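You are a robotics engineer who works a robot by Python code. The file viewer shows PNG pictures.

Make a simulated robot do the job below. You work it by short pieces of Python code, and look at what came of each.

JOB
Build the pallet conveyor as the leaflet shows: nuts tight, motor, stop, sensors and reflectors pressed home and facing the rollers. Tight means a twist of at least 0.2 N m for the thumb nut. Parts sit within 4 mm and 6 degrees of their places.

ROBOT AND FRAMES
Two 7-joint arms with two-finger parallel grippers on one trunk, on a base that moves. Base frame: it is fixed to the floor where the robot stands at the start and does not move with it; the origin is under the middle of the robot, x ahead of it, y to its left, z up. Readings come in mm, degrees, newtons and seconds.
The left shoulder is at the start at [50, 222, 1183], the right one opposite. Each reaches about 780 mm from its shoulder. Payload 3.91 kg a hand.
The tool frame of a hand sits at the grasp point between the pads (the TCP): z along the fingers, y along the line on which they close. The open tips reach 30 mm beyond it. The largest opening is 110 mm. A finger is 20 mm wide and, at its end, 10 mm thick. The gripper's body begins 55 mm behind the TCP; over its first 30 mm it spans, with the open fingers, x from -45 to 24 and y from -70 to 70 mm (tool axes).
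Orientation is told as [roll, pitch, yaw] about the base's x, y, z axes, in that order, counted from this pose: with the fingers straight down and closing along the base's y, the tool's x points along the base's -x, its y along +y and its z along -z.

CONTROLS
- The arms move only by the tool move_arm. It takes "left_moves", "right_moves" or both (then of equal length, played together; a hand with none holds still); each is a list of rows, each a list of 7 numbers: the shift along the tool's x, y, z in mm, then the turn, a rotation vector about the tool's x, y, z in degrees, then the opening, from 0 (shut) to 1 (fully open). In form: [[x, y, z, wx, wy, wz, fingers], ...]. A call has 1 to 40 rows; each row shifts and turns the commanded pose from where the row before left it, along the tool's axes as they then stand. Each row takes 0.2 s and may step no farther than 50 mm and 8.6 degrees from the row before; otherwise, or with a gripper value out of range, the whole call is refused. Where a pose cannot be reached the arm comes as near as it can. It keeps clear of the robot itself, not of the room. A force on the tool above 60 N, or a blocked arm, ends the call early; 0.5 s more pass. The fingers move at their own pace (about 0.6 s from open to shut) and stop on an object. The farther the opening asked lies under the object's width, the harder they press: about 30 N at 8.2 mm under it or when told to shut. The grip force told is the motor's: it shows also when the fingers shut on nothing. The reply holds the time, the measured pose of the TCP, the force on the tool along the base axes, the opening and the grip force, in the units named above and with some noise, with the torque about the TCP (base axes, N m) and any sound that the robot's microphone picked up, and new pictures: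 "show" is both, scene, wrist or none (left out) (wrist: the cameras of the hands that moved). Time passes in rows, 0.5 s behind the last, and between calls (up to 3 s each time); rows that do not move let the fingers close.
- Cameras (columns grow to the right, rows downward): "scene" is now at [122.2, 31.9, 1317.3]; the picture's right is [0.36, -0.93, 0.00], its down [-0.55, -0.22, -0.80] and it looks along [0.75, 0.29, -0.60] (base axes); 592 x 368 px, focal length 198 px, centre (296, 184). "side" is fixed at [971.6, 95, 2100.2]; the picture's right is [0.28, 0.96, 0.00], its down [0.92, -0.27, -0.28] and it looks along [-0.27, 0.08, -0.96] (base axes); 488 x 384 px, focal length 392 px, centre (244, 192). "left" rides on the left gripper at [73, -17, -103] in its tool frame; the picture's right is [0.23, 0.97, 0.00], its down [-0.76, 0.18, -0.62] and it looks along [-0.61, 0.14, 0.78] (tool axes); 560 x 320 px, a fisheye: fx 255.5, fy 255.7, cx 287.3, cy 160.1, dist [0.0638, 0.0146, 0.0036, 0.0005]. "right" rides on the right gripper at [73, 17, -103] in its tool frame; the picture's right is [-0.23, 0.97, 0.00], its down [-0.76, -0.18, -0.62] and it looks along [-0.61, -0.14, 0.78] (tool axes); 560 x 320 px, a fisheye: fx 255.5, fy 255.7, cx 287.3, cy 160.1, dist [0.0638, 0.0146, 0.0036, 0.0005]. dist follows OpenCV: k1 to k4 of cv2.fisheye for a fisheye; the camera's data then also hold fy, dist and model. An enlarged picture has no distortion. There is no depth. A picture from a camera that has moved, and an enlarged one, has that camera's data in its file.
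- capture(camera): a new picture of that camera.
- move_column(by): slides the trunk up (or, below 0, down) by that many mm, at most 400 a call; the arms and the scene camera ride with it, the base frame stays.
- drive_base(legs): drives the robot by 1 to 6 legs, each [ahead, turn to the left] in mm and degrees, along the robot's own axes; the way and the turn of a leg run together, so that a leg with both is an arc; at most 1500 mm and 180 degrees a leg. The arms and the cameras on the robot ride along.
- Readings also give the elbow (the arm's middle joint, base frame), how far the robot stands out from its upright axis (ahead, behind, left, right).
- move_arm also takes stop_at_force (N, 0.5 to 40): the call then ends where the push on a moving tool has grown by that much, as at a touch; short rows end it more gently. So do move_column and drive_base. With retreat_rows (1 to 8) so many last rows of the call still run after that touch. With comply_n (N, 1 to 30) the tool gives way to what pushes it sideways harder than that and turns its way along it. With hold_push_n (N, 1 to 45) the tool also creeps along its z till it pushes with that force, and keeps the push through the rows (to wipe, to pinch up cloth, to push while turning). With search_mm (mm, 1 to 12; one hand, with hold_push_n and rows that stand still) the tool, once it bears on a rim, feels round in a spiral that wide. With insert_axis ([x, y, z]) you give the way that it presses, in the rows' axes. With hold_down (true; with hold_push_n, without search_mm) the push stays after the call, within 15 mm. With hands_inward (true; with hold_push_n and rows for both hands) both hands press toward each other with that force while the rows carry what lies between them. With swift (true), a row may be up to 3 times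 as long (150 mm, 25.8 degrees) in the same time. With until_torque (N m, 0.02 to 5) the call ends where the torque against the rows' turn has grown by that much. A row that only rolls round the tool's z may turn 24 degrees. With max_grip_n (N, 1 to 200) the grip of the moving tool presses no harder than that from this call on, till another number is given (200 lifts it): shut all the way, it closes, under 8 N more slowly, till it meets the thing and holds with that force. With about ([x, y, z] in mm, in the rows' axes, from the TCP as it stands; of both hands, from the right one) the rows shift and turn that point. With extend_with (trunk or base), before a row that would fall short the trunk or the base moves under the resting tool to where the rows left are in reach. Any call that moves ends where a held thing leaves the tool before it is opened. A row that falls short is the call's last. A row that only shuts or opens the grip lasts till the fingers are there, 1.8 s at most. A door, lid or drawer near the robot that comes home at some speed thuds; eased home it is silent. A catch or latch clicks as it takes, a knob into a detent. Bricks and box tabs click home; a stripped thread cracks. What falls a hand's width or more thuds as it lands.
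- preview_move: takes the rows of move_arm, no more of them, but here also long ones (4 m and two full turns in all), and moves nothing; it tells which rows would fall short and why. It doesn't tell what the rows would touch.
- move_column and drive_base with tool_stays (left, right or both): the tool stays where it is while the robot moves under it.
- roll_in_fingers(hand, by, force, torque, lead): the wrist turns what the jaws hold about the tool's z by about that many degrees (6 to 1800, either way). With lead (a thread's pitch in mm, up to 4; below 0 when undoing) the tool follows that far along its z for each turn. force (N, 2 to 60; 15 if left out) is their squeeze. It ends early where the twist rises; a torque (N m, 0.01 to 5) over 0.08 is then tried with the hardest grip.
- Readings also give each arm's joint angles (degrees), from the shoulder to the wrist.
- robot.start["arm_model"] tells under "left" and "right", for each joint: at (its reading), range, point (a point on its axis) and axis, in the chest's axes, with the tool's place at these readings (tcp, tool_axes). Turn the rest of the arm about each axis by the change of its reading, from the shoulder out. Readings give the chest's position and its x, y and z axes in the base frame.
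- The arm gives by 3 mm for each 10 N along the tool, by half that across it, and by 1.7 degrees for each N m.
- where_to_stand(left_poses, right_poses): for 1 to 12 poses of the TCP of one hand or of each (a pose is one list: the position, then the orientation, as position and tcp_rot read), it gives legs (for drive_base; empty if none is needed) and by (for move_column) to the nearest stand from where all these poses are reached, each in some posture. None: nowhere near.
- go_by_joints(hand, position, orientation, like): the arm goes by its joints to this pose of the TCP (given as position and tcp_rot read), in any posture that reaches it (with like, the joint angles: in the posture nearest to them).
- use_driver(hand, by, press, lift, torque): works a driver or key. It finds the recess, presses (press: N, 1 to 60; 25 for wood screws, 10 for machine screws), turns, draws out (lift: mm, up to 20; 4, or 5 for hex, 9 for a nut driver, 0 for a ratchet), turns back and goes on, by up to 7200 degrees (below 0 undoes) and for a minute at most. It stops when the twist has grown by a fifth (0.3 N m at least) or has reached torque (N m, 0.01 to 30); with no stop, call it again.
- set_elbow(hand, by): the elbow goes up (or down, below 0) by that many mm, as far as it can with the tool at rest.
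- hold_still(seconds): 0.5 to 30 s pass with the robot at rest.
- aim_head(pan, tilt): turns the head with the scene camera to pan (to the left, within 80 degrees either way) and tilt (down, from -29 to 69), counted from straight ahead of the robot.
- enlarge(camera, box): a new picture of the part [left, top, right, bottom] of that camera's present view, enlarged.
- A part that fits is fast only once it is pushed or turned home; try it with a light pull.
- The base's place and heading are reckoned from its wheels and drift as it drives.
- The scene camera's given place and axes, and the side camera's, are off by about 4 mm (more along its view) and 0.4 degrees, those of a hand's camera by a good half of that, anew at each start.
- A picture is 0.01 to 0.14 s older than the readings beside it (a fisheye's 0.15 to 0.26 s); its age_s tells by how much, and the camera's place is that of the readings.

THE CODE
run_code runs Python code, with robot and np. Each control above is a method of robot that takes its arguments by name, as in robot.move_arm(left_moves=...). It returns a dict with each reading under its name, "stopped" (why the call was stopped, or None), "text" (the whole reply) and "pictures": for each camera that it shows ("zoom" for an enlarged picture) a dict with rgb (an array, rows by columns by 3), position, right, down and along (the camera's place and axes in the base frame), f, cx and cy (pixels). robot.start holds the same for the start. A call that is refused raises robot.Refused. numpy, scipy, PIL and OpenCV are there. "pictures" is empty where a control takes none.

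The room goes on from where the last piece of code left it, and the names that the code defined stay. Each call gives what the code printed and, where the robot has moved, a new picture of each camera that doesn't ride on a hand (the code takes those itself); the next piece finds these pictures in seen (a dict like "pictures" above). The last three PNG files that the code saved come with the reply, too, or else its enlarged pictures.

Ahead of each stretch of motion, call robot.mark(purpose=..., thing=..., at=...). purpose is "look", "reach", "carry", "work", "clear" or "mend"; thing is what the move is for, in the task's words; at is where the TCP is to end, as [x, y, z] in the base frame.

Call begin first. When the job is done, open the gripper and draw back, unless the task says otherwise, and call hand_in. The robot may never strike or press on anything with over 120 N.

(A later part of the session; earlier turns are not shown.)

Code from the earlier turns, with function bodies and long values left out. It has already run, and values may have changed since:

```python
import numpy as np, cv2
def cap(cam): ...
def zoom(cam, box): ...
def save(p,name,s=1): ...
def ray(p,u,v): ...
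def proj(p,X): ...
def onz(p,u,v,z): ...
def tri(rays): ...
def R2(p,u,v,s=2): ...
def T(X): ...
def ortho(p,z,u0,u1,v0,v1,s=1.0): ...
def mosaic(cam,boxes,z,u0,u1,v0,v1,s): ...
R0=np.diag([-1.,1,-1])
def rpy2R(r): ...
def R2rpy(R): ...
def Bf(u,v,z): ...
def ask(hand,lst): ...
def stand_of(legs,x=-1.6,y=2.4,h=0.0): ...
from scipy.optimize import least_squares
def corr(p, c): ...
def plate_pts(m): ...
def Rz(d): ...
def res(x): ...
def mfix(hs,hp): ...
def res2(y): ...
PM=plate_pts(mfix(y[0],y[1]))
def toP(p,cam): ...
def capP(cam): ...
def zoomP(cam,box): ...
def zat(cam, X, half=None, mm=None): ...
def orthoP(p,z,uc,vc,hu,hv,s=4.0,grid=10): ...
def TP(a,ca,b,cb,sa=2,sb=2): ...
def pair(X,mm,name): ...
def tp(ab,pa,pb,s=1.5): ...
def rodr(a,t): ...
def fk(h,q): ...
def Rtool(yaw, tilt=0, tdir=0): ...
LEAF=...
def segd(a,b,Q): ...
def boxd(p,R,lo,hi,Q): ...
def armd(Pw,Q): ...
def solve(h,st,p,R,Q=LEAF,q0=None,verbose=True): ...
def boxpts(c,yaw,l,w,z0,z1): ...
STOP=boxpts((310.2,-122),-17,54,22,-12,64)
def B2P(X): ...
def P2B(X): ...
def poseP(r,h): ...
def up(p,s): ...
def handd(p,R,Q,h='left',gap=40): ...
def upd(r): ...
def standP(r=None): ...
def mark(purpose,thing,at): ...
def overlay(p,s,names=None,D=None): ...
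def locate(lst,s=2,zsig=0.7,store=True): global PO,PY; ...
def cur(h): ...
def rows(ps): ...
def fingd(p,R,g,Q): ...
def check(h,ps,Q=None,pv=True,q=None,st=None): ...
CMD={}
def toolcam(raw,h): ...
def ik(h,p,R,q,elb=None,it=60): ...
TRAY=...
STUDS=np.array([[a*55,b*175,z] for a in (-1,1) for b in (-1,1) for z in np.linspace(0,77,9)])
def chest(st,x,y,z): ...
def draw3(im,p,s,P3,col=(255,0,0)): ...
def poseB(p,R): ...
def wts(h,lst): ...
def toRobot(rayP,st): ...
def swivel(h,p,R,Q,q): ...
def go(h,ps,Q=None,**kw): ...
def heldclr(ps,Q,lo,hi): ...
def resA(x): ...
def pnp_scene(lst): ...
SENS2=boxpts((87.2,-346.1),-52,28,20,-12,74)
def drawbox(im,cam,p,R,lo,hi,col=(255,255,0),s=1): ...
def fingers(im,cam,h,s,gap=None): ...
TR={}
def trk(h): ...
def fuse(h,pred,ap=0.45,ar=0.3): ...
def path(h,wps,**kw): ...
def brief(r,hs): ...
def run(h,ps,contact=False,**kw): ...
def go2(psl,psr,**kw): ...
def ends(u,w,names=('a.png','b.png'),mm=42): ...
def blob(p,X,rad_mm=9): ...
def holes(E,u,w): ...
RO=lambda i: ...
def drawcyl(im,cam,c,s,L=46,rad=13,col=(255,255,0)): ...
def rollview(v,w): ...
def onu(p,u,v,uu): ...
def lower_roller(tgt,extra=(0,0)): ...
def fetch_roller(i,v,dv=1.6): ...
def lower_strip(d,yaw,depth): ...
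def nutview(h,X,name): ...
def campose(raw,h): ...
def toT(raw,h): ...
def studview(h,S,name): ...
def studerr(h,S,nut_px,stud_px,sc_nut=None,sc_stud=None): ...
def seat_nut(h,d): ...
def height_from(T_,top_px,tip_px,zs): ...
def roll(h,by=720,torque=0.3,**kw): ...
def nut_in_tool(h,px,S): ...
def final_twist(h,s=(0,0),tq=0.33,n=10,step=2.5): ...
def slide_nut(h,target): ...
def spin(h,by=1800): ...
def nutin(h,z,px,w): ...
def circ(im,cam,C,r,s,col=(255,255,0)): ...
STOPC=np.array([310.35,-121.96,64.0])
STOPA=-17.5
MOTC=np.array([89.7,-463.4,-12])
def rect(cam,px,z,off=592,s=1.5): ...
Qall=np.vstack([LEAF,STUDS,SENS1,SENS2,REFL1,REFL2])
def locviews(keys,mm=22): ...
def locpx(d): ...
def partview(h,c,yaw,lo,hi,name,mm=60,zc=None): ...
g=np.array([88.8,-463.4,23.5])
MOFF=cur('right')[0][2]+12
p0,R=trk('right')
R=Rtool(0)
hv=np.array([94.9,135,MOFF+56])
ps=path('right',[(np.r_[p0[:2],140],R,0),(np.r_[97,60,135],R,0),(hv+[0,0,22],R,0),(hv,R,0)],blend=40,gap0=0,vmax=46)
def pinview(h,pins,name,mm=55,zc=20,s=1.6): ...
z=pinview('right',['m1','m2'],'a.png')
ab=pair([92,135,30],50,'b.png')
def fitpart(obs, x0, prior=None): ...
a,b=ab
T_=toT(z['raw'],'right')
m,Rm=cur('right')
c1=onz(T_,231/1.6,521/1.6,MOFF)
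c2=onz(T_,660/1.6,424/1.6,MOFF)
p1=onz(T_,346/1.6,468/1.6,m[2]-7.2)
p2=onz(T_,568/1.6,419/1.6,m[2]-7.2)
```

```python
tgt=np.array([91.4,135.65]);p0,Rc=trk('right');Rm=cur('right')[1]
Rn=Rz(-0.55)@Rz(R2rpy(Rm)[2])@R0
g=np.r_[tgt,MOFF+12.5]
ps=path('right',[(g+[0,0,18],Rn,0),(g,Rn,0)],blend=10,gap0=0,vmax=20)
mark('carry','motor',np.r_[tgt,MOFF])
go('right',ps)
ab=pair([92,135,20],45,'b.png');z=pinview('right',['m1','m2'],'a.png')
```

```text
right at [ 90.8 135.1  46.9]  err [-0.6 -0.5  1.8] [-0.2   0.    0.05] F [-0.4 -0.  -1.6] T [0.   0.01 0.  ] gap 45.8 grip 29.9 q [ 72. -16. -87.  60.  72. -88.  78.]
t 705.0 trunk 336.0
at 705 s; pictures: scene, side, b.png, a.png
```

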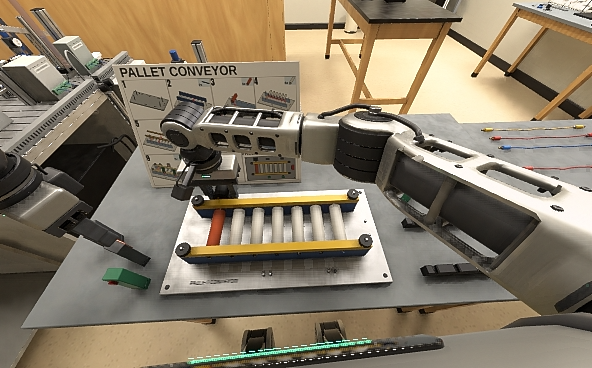

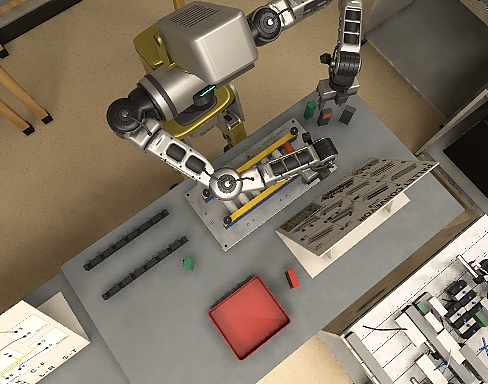

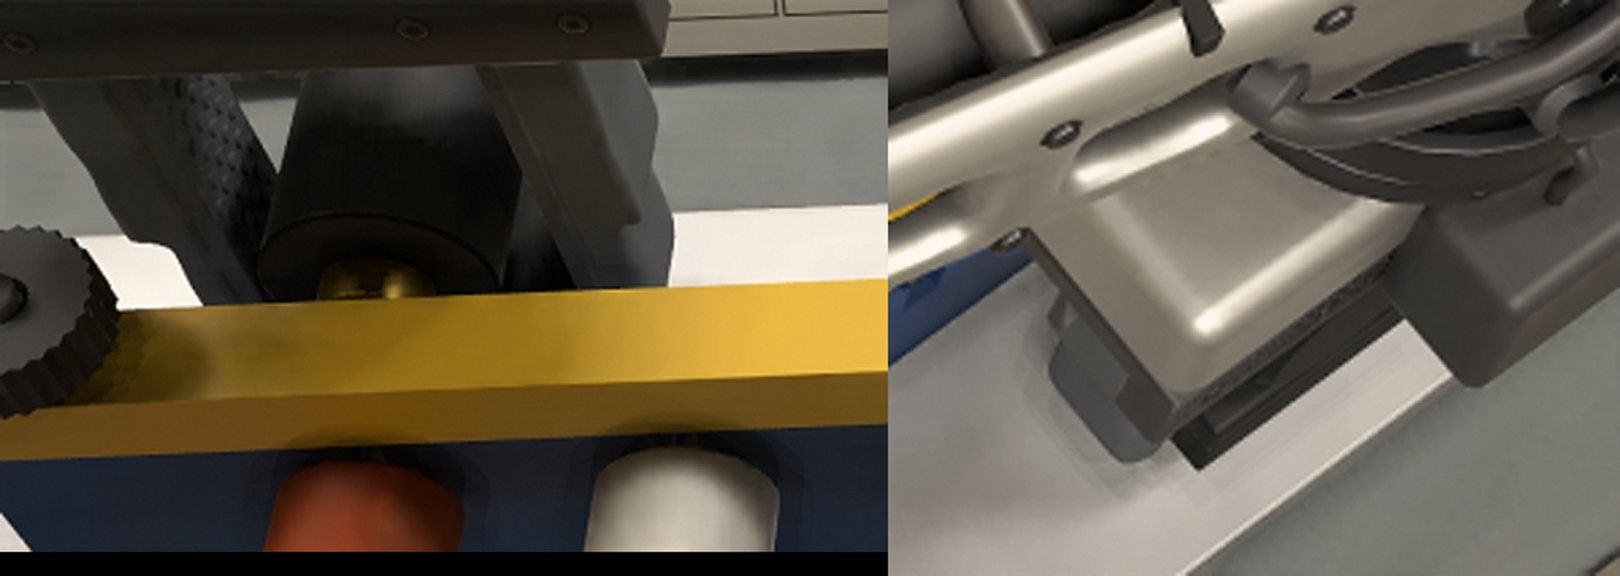

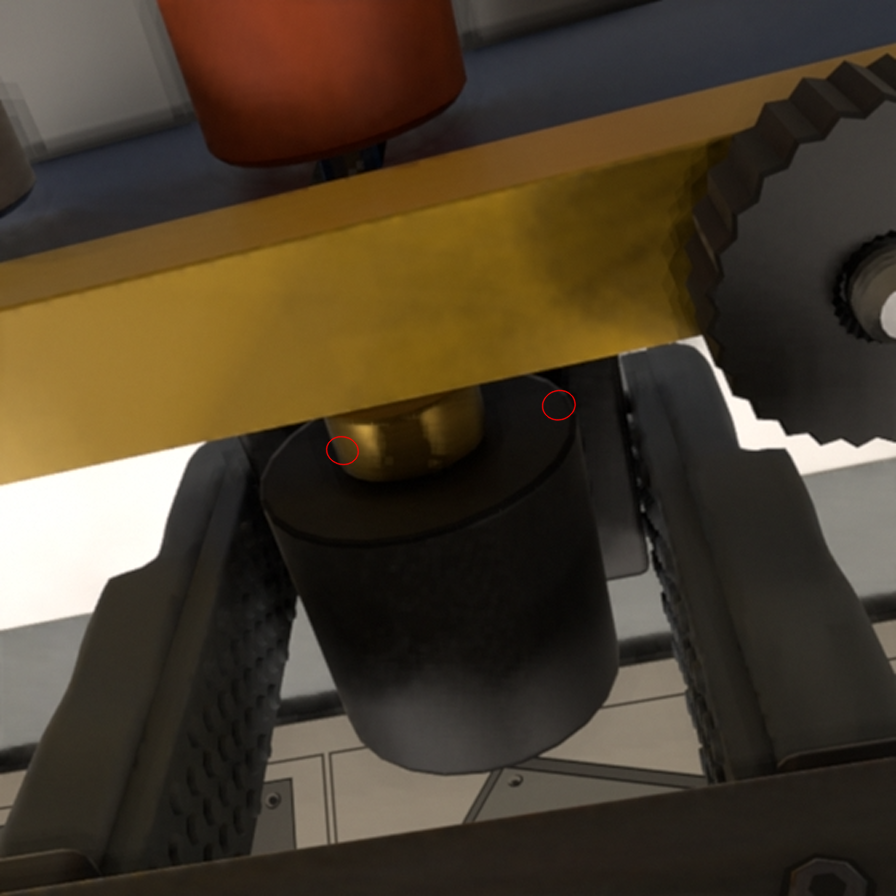

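```python
wb=cur('right')[0][2]-MOFF+0.5
c=onz(ab[1],1200/1.5-592,470/1.5,wb);c2=onz(ab[1],1403/1.5-592,320/1.5,wb);print(c,c2,'centre',c[:2]-[16.5,-23])
print(trk('right')[0],cur('right')[0])
```

```text
[107.81 112.1   14.8 ] [107.86 152.68  14.8 ] centre [ 91.31 135.1 ]
[ 91.15 135.41  45.89] [ 90.85 135.11  46.88]
at 705 s; pictures: none, as the robot has not moved
```

```python
p0,Rc=trk('right');D=p0[2]-MOFF
ps=[(p0,Rc,0)]+[(p0+[0,0,-(D-x)],Rc,0) for x in (9.5,7.5,6,4.5,3,1.5,0,-1.5,-3)]
mark('work','motor',np.r_[p0[:2],MOFF])
r=run('right',ps,stop_at_force=10,contact=True);print('bottom',cur('right')[0][2]-MOFF)
```

```text
right at [ 91.3 136.4  33.5]  err [0.2 1.  3.9] [ 0.26 -0.2   0.04] F [2.4 1.7 6.7] T [ 0.09 -0.06 -0.05] gap 45.8 grip 30.1 q [ 71. -16. -88.  58.  71. -86.  77.]
t 707.0 trunk 339.0 heard: snap
bottom 0.8999999999999773
at 707 s; pictures: scene, side
```

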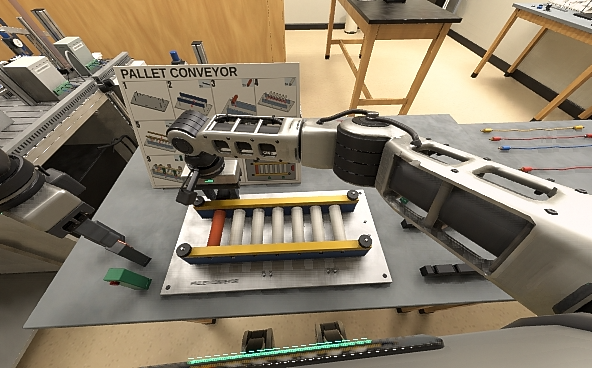

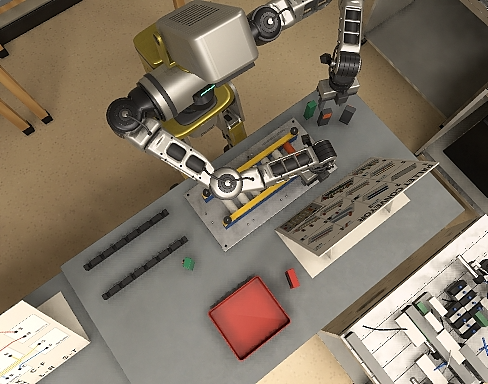

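```python
def step(h,d,n=1,still=2,g=0,**kw):
    p0,Rc=trk(h);d=np.array(d,float);ps=[(p0,Rc,g)]+[(p0+d*(i+1)/n,Rc,g) for i in range(n)]+[(p0+d,Rc,g)]*still
    return run(h,ps,contact=True,**kw)
mark('work','motor',cur('right')[0])
r=step('right',[0,0,-4.5],n=2,still=0)
w1=cur('right')[0][2]
r=step('right',[0,0,9.0],n=3,still=0)
print('rise',cur('right')[0][2]-w1)
ab=pair([92,135,20],45,'b.png')
```

```text
right at [ 91.3 136.4  33.5]  err [0.2 1.  8.4] [ 0.26 -0.2  -0.06] F [ 2.6 -0.3 18.3] T [-0.04  0.01 -0.05] gap 45.8 grip 30.6 q [ 71. -16. -88.  58.  71. -86.  77.]
t 707.7 trunk 339.0
right at [ 91.4 136.4  33.5]  err [ 0.3  1.  -0.6] [ 0.26 -0.1  -0.06] F [ 0.2  2.9 -2.3] T [ 0.16 -0.11 -0.02] gap 45.8 grip 29.2 q [ 71. -16. -88.  58.  71. -86.  77.]
t 708.5 trunk 338.0
rise 0.0
at 709 s; pictures: scene, side, b.png
```

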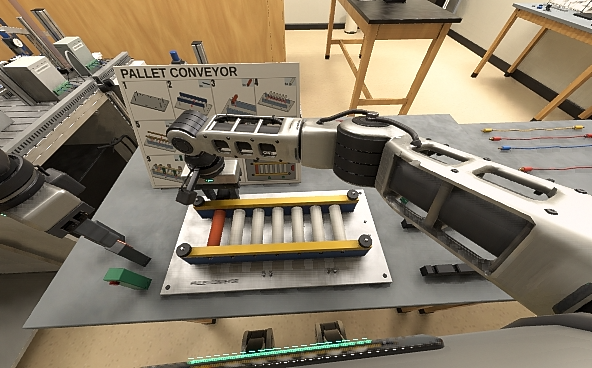

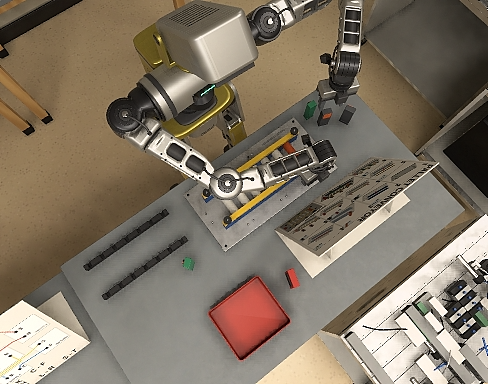

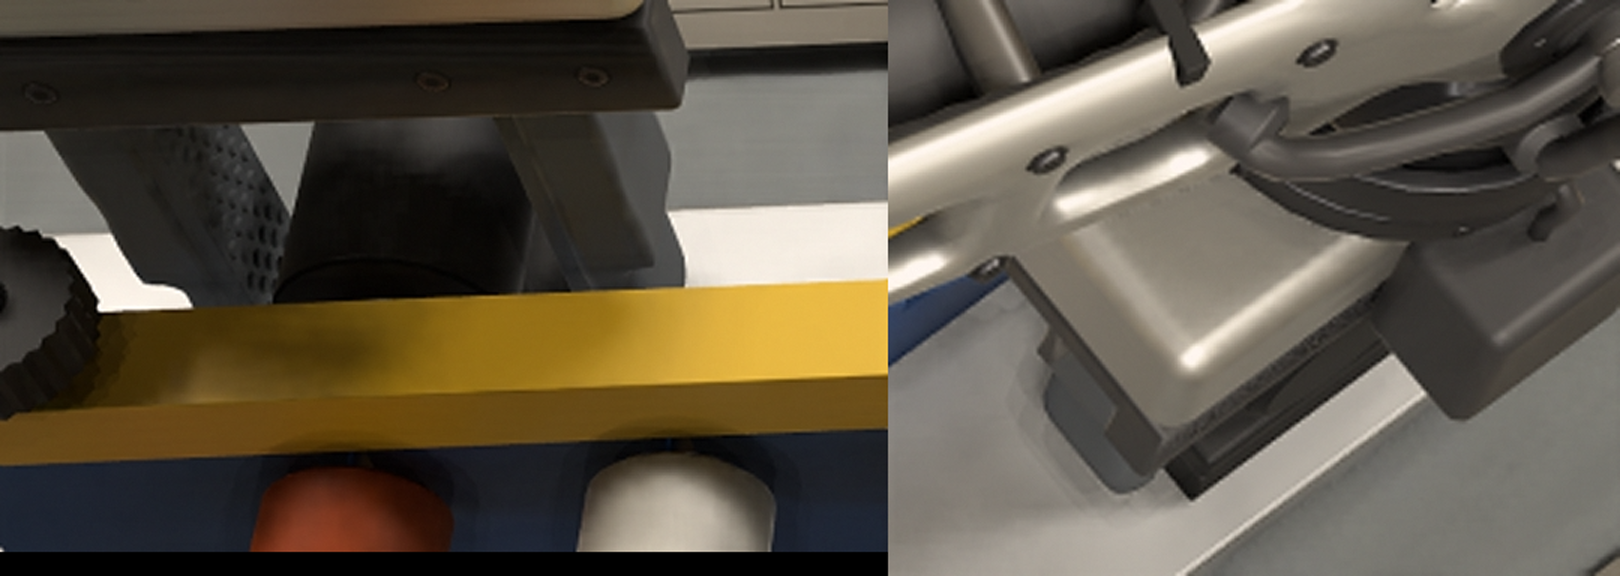

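```python
p0,Rc=trk('right')
RS=Rtool(72.5,11,-107.5);GS=np.r_[STOPC[:2],54.0]
hv=GS+[0,0,52]+[-1.5,-5,0]
ps=path('right',[(np.r_[p0[:2],135],Rc,62),(np.array([95,-70,140]),Rtool(45),70),(np.array([215,-160,125]),RS,76),(hv,RS,76)],blend=45,gap0=60,vmax=46)
ps=[(p0,Rc,0),(p0,Rc,60)]+ps[1:]
Qs=np.vstack([LEAF,STUDS,SENS2,TRAY,STOP])
q=check('right',ps,Qs)
ps2=path('right',[(GS+[0,0,20],RS,76),(GS,RS,70)],start=(hv,RS),gap0=76,blend=10,vmax=25)
check('right',ps2,np.vstack([LEAF,TRAY]),pv=False,q=q)
print([ (p.round(0).tolist()) for p,R,g in ps])
print(robot.preview_move(right_moves=rows(ps+ps2[1:]))['text'])
```

```text
right 17 rows; ik err 0.0; clr arm 57@16 hand 16@0 fing 14@15 q end [ 81.  13. -77.  41.  84. -82. -44.] elbow [  37. -284.  296.] q7 rng -44.0 79.0
every row is in reach
right 5 rows; ik err 0.0; clr arm 45@4 hand 30@1 fing 48@0 q end [ 77.  10. -78.  34.  83. -77. -48.] elbow [  34. -266.  273.] q7 rng -48.0 -44.0
[[91.0, 135.0, 34.0], [91.0, 135.0, 34.0], [91.0, 135.0, 49.0], [91.0, 135.0, 78.0], [91.0, 127.0, 121.0], [92.0, 93.0, 136.0], [93.0, 58.0, 137.0], [93.0, 23.0, 138.0], [94.0, -12.0, 139.0], [97.0, -46.0, 139.0], [111.0, -77.0, 138.0], [138.0, -102.0, 135.0], [169.0, -126.0, 131.0], [204.0, -147.0, 126.0], [247.0, -148.0, 118.0], [278.0, -138.0, 112.0], [299.0, -131.0, 108.0], [309.0, -127.0, 106.0]]
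every row is in reach
at 709 s; pictures: scene, side
```

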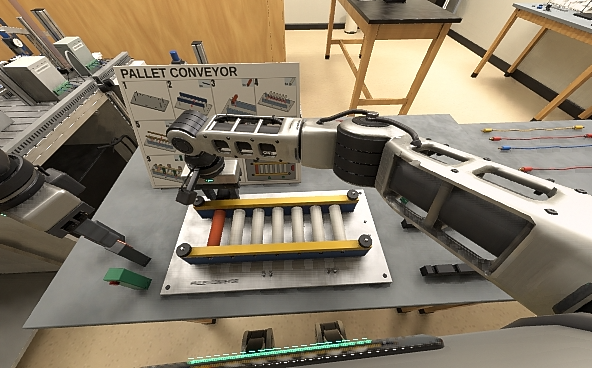

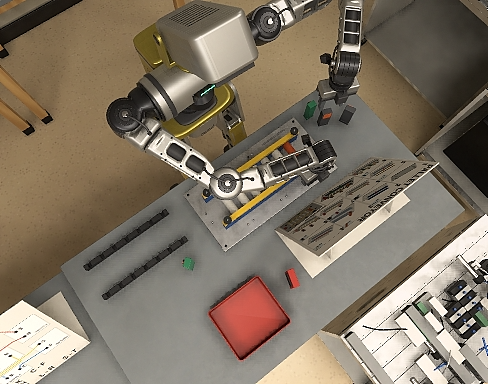

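```python
check('right',ps,LEAF,pv=False)
mark('reach','stop',hv)
go('right',ps)
z=partview('right',np.r_[STOPC[:2],-12],STOPA,(-27,-10,0),(27,10,76),'a.png',mm=70,zc=60)
ab=pair([92,135,30],45,'b.png')
```

```text
right 17 rows; ik err 0.0; clr arm 57@16 hand 31@16 fing 48@16 q end [ 81.  13. -77.  41.  84. -82. -44.] elbow [  37. -284.  296.] q7 rng -44.0 79.0
right at [ 306.6 -129.1  104.7]  err [-2.2 -2.2 -1.3] [-0.  0.  0.] F [0.7 0.4 0.4] T [ 0.01 -0.05 -0.02] gap 75.6 grip 0.1 q [ 80.  14. -76.  42.  82. -82. -43.]
t 712.6 trunk 341.0
at 713 s; pictures: scene, side, a.png, b.png
```

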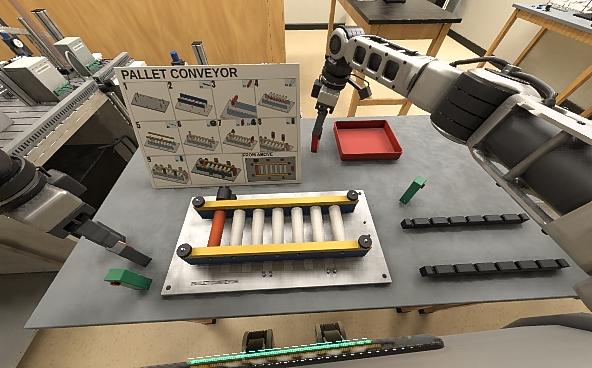

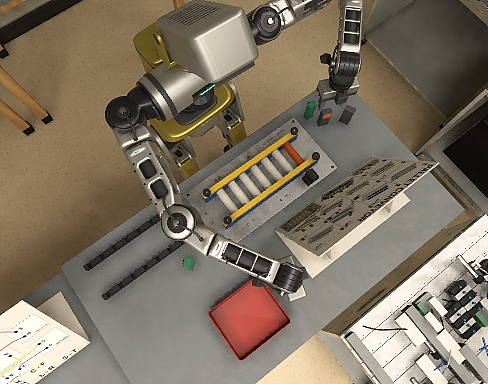

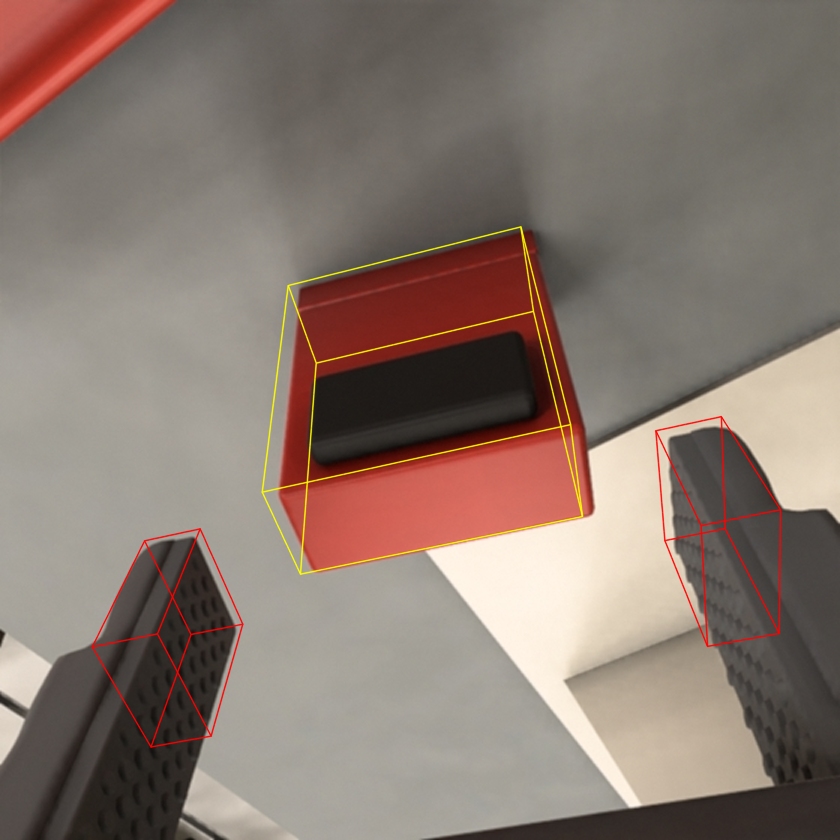

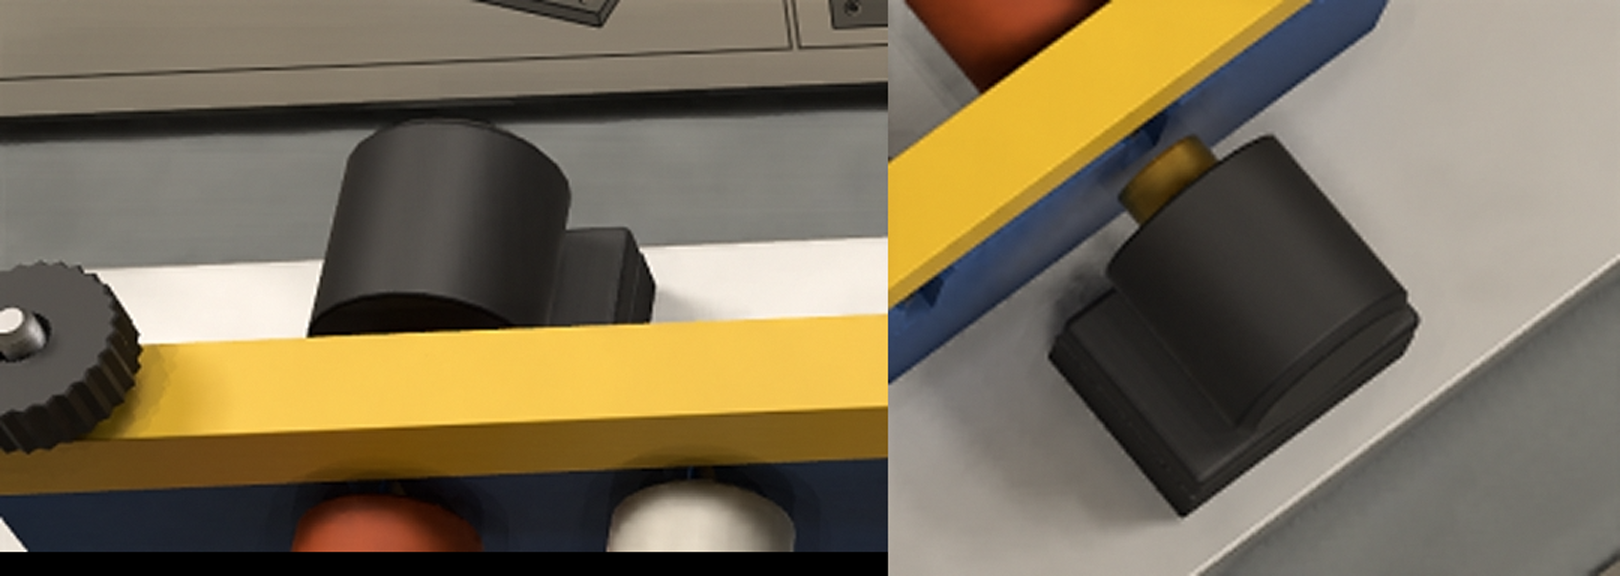

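```python
print('motor corner',tp(ab,(657,283),(1184,518)),'base top',tp(ab,(629,228),(1198,484)))
g=np.array([308.9,-120.8,54.0])
ps=path('right',[(g+[0,0,22],RS,74),(g,RS,68)],blend=12,gap0=76,vmax=25)
ps+=[(g,RS,68),(g,RS,0),(g,RS,0)]
mark('reach','stop',g)
go('right',ps,np.vstack([LEAF,TRAY]))
z=partview('right',np.r_[STOPC[:2],-12],STOPA,(-27,-10,0),(27,10,76),'a.png',mm=70,zc=45)
ab=pair([310,-122,40],60,'b.png')
```

```text
motor corner (array([108.96, 112.24,   0.48]), 0.4) base top (array([108.43, 112.45,  17.23]), 0.1)
right 8 rows; ik err 0.0; clr arm 43@4 hand 29@1 fing 48@1 q end [ 76.  10. -77.  35.  81. -77. -47.] elbow [  33. -266.  273.] q7 rng -47.0 -44.0
right at [ 309.1 -121.    54.2]  err [ 0.2 -0.2  0.2] [ 0.03  0.09 -0.08] F [ 0.3 -0.7 -0.2] T [-0.01  0.04 -0.02] gap 53.5 grip 30.1 q [ 76.   9. -76.  35.  80. -77. -47.]
t 714.6 trunk 341.0
at 715 s; pictures: scene, side, a.png, b.png
```

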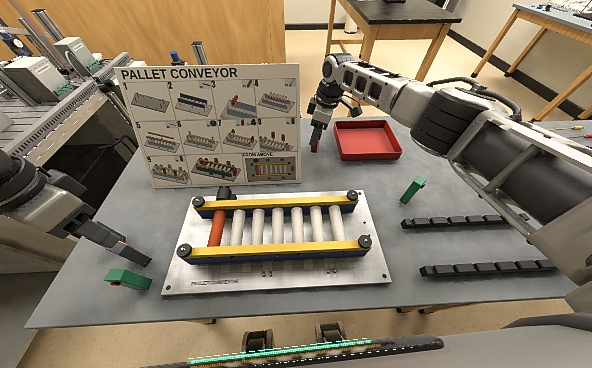

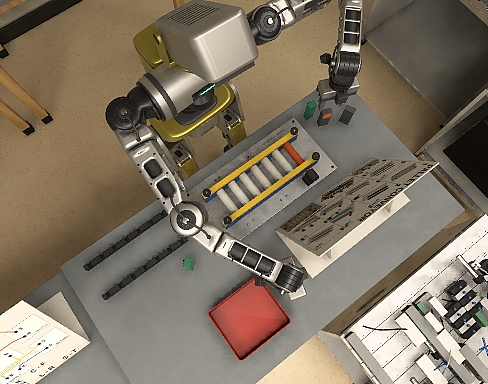

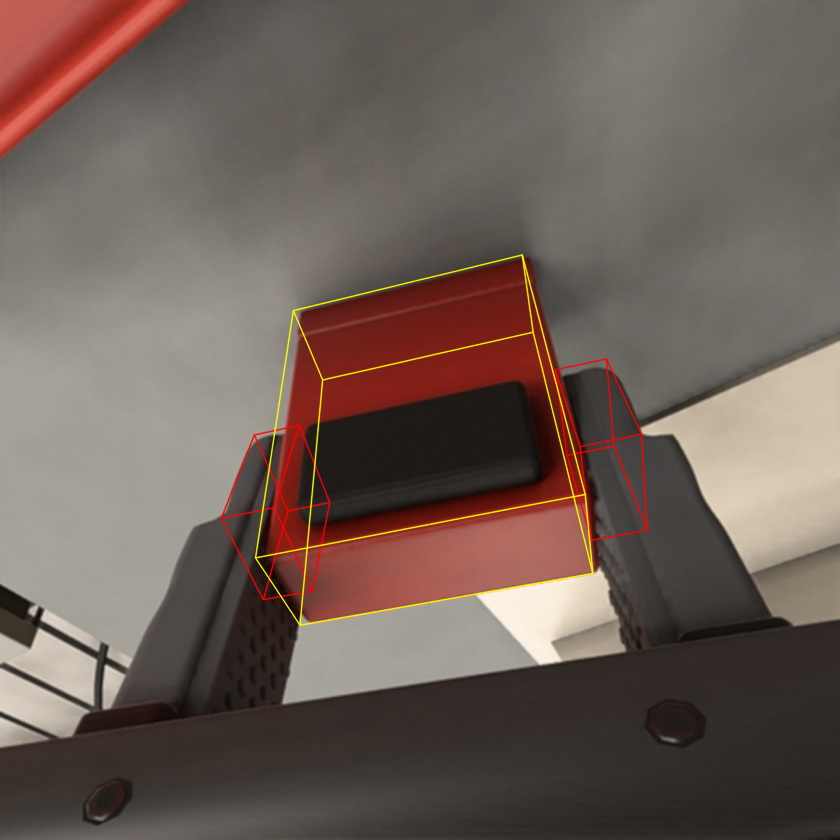

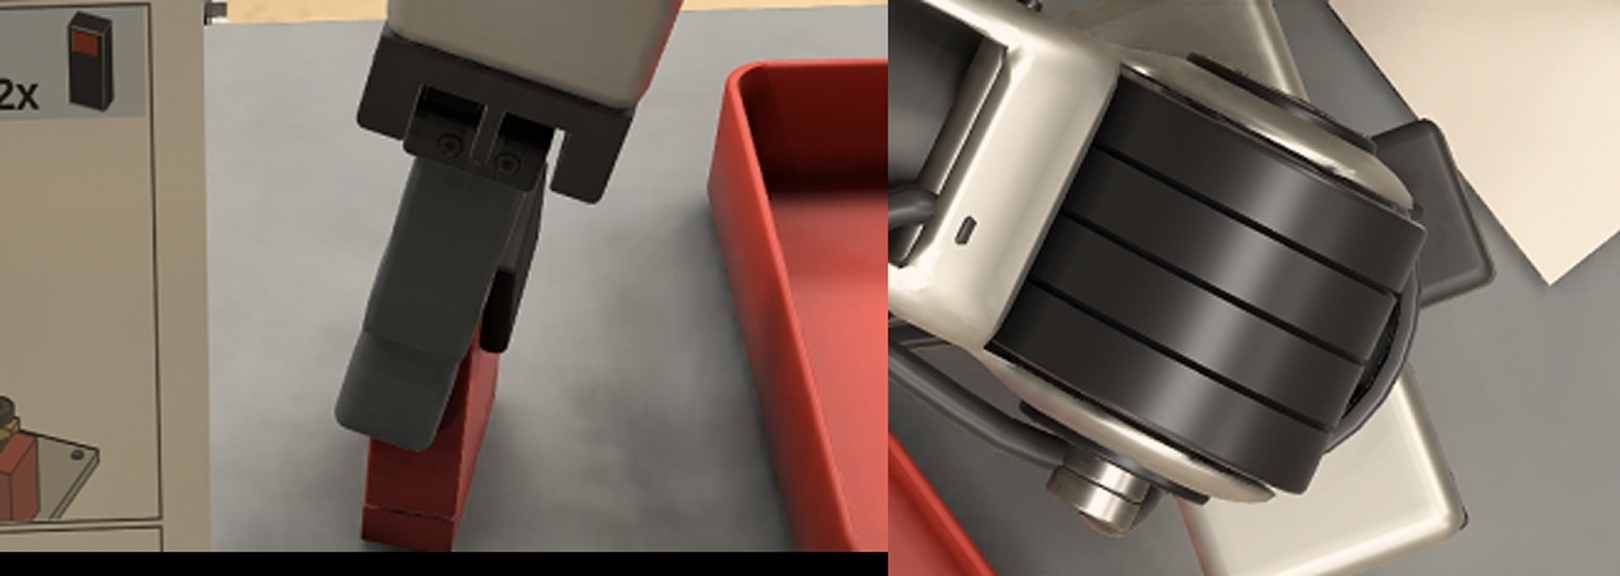

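```python
m,Rm=cur('right');SOFF=m[2]+12
# the stop in the tool frame
SP=Rm.T@(np.r_[m[:2]+[0,0],-12]-m);SR=Rm.T@Rz(STOPA);print(SP,SOFF)
p0,Rc=trk('right');hd=np.radians(standP()[2]);DR=75*np.array([np.cos(hd),np.sin(hd),0])
RF=Rz(-162.5)@RS
e=np.array([0,-213,SOFF+88])+DR
ps=path('right',[(p0+[-3,-8,45],RS,0),(np.array([215,-185,135]),Rz(-35)@RS,0),(np.array([130,-208,152]),Rz(-105)@RS,0),(e,RF,0)],blend=30,gap0=0)
Qs=np.vstack([LEAF,STUDS,SENS2,TRAY])
q=check('right',ps,Qs)
print(heldclr(ps,Qs,(-25,-27,-10),(20,27,68)))
ps2=path('right',[(np.array([0,-212,SOFF-3])+DR,RF,0)],start=(e,RF),gap0=0)
check('right',ps2,LEAF,pv=False,q=q)
print(robot.preview_move(right_moves=rows(ps+ps2[1:]))['text'])
```

```text
[12.63 -0.11 64.96] 66.17843051431339
right 24 rows; ik err 0.0; clr arm 46@0 hand 31@0 fing 56@23 q end [  71.   44.  -67.  117.   78. -114.  160.] elbow [ -32. -433.  274.] q7 rng -46.0 160.0
every row is in reach
[56, 56, 52, 39, 32, 33, 39, 44, 50, 55, 59, 64, 70, 74, 78, 75, 67, 59, 52, 45, 39, 34, 31, 29, 29]
right 5 rows; ik err 0.0; clr arm 179@4 hand 113@4 fing 163@4 q end [  62.   44.  -74.  114.   66. -104.  158.] elbow [ -47. -434.  239.] q7 rng 158.0 160.0
every row is in reach
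at 715 s; pictures: scene, side
```

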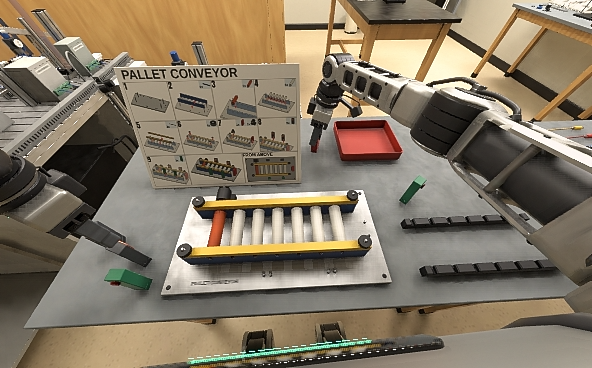

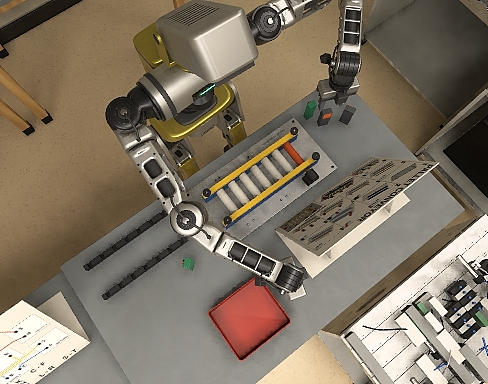

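```python
mark('carry','stop',e)
go('right',ps)
mark('carry','stop',e-DR)
r=upd(robot.drive_base(legs=[[-75,0]],tool_stays='left'));CMD.clear()
for h in ('left','right'): TR[h]=cur(h)
brief(r,['left','right']);print(standP())
locviews(['bNL','bNR','sFLtop','sFRtop','sNLtop','sNRtop'])
```

```text
right at [  75.9 -208.4  153.4]  err [ 1.   1.3 -0.8] [-0.2  -0.1   0.12] F [-0.6  0.5 -1.3] T [-0.05 -0.03  0.01] gap 53.5 grip 30.6 q [  86.   46.  -84.  117.   85. -105.  163.]
t 719.8 trunk 335.0
left at [-43.4 302.9 146.5]  F [0.4 0.6 0.1] T [-0.02 -0.    0.03] gap 55.4 grip 0.0 q [  60.   74.  -56.  120.  -94.   98. -162.]
right at [  -0.7 -212.5  154.7]  F [-0.2  0.2 -0.2] T [ 0.02 -0.01 -0.01] gap 53.5 grip 30.1 q [  86.   46.  -84.  117.   85. -105.  163.]
t 721.9 trunk 336.0
[-390.31  -34.53    2.2   335.58]
at 722 s; pictures: scene, side, a.png
```

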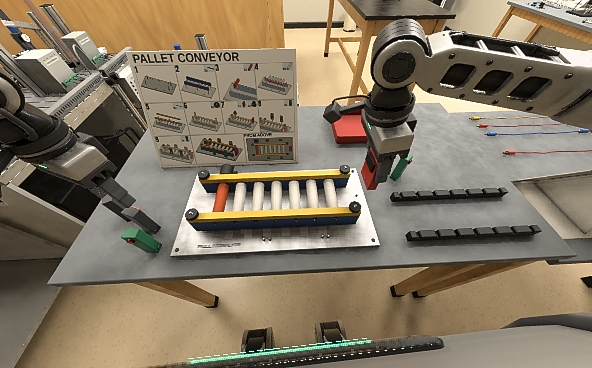

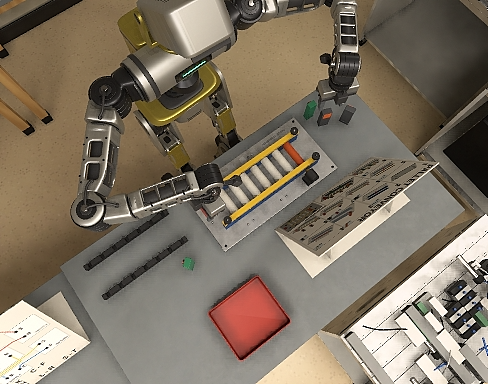

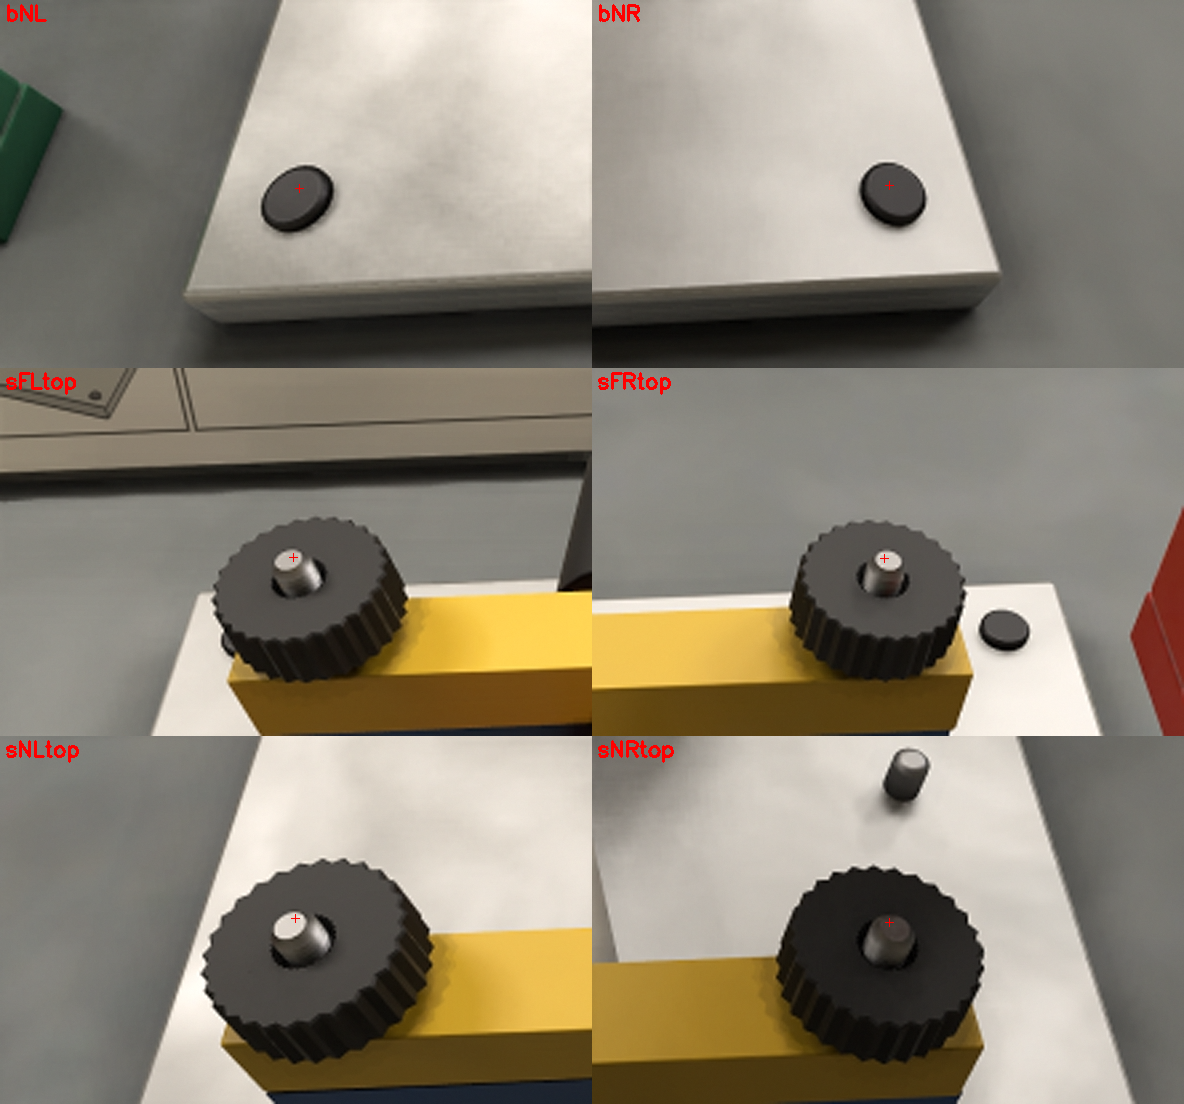

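```python
locpx({'bNL':(297,198),'bNR':(893,194),'sFLtop':(288,559),'sFRtop':(888,560),'sNLtop':(289,925),'sNRtop':(893,928)})
print(cur('right')[0],R2rpy(cur('right')[1]))
z=pinview('right',['st_f','st_n'],'a.png',mm=70,zc=40)
ab=pair([0,-212,85],60,'b.png')
```

```text
plate [596.17 282.91 863.93  23.91] change [-1.3  -0.56  0.8   0.01] rms px 1.57 max 3.39
[   0.67 -212.51  153.87] [  0.2  -11.2  -90.01]
at 722 s; pictures: a.png, b.png
```

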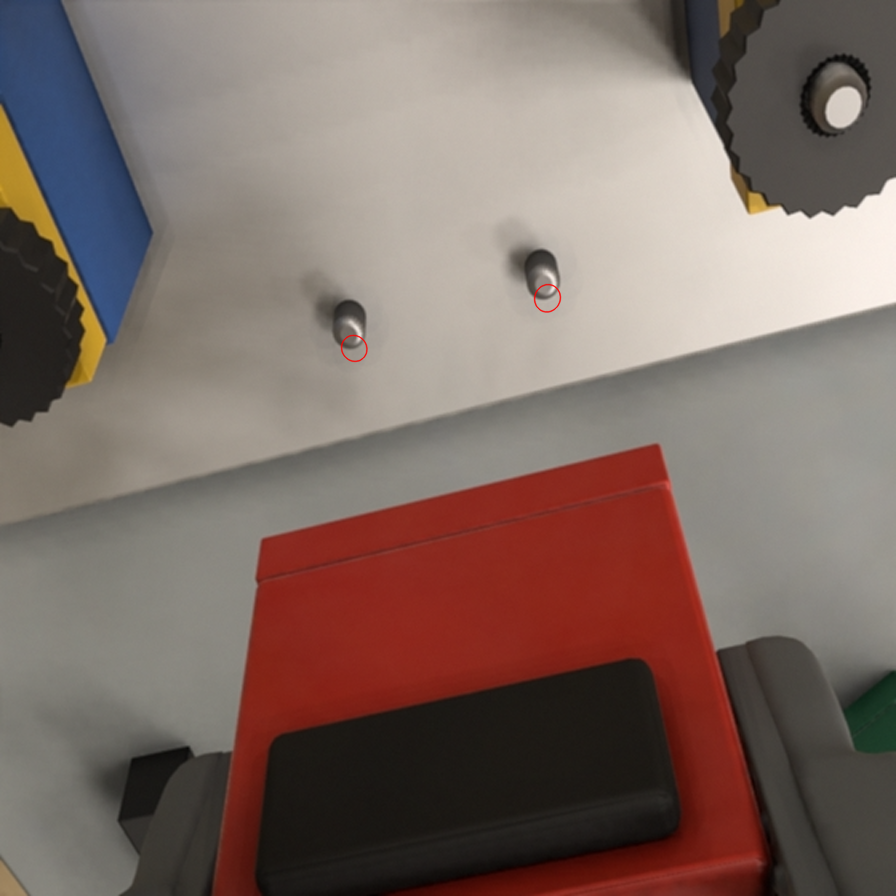

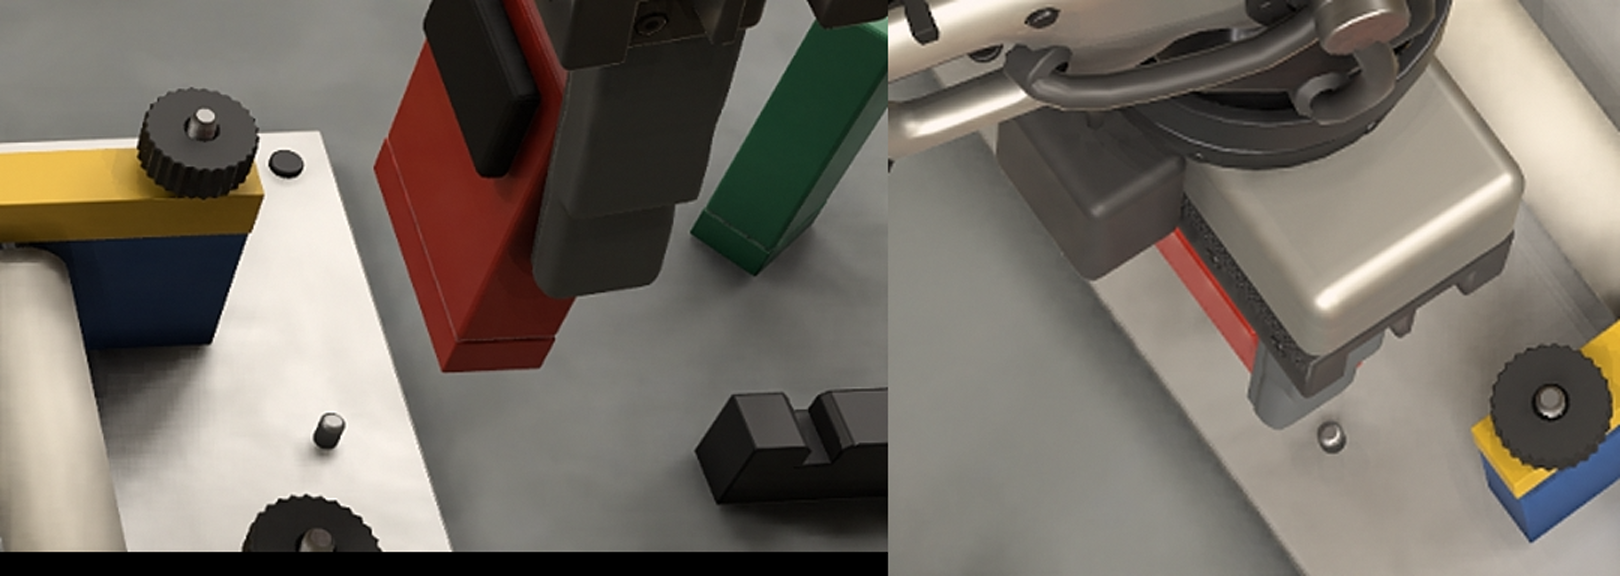

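```python
def handfit(h,z,cs,ps_,wb,half,s=1.6,pinw=7.2):
    # cs: the two bottom corners on the camera's side; ps_: the two pin tops; wb: height of the bottom; half: half depth
    m,Rm=cur(h);T_=toT(z['raw'],h)
    def W(px,w):
        o,d=ray(T_,px[0]/s,px[1]/s);o=m+Rm@o;d=Rm@d;return o+d*(w-o[2])/d[2]
    c1,c2=W(cs[0],wb),W(cs[1],wb);e=(c2-c1)/np.linalg.norm(c2-c1);n=np.array([-e[1],e[0],0])
    if n@Rm[:,0]>0: n=-n
    C=(c1+c2)/2+n*half;p1,p2=W(ps_[0],pinw),W(ps_[1],pinw);P_=(p1+p2)/2
    a1=np.degrees(np.arctan2(e[1],e[0]));a2=np.degrees(np.arctan2((p2-p1)[1],(p2-p1)[0]))
    print('part',C,'len %.2f'%np.linalg.norm(c2-c1),'pins',P_,'sep %.2f'%np.linalg.norm(p2-p1),'move by',(P_-C)[:2],'turn by %.2f'%((a2-a1+180)%360-180),'angles %.2f %.2f'%(a1,a2))
    return (P_-C)[:2]
wb=cur('right')[0][2]-SOFF
d=handfit('right',z,((262,538),(659,444)),((350,335),(544,285)),wb,10)
a,b=ab
xs=fitpart([(a,(27,10,0),374/1.5,168/1.5),(a,(-27,10,0),443/1.5,372/1.5),(a,(-27,-10,0),542/1.5,368/1.5)],[0,-212,wb,0],prior=[(2,wb,1)])
print(onz(a,333/1.5,421/1.5,7.2))
```

```text
part [   0.94 -211.61   87.7 ] len 53.90 pins [  -0.94 -210.71    7.2 ] sep 35.96 move by [-1.88  0.9 ] turn by -0.01 angles -0.16 -0.18
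fit [   1.84 -213.88   87.27    0.14] res [-0.03 -0.17 -0.05  0.12  0.08  0.04 -0.11]
[  18.12 -212.12    7.2 ]
at 722 s; pictures: none, as the robot has not moved
```

```python
m,Rm=cur('right');p0,Rc=trk('right')
g=np.r_[m[:2]+[-1.8,1.3],SOFF+29]
ps=path('right',[(g+[0,0,25],RF,0),(g,RF,0)],blend=10,gap0=0,vmax=25)
mark('carry','stop',np.r_[g[:2],SOFF])
go('right',ps)
z=pinview('right',['st_f','st_n'],'a.png',mm=55,zc=20)
ab=pair([0,-212,30],45,'b.png')
```

```text
right at [  -2.6 -211.8   94.1]  err [-1.5 -0.6 -1.1] [-0.2  -0.1   0.01] F [-0.4 -0.7 -1.8] T [-0.03  0.    0.  ] gap 53.5 grip 30.3 q [ 79.  46. -88. 117.  77. -99. 163.]
t 723.2 trunk 333.0
at 723 s; pictures: scene, side, a.png, b.png
```

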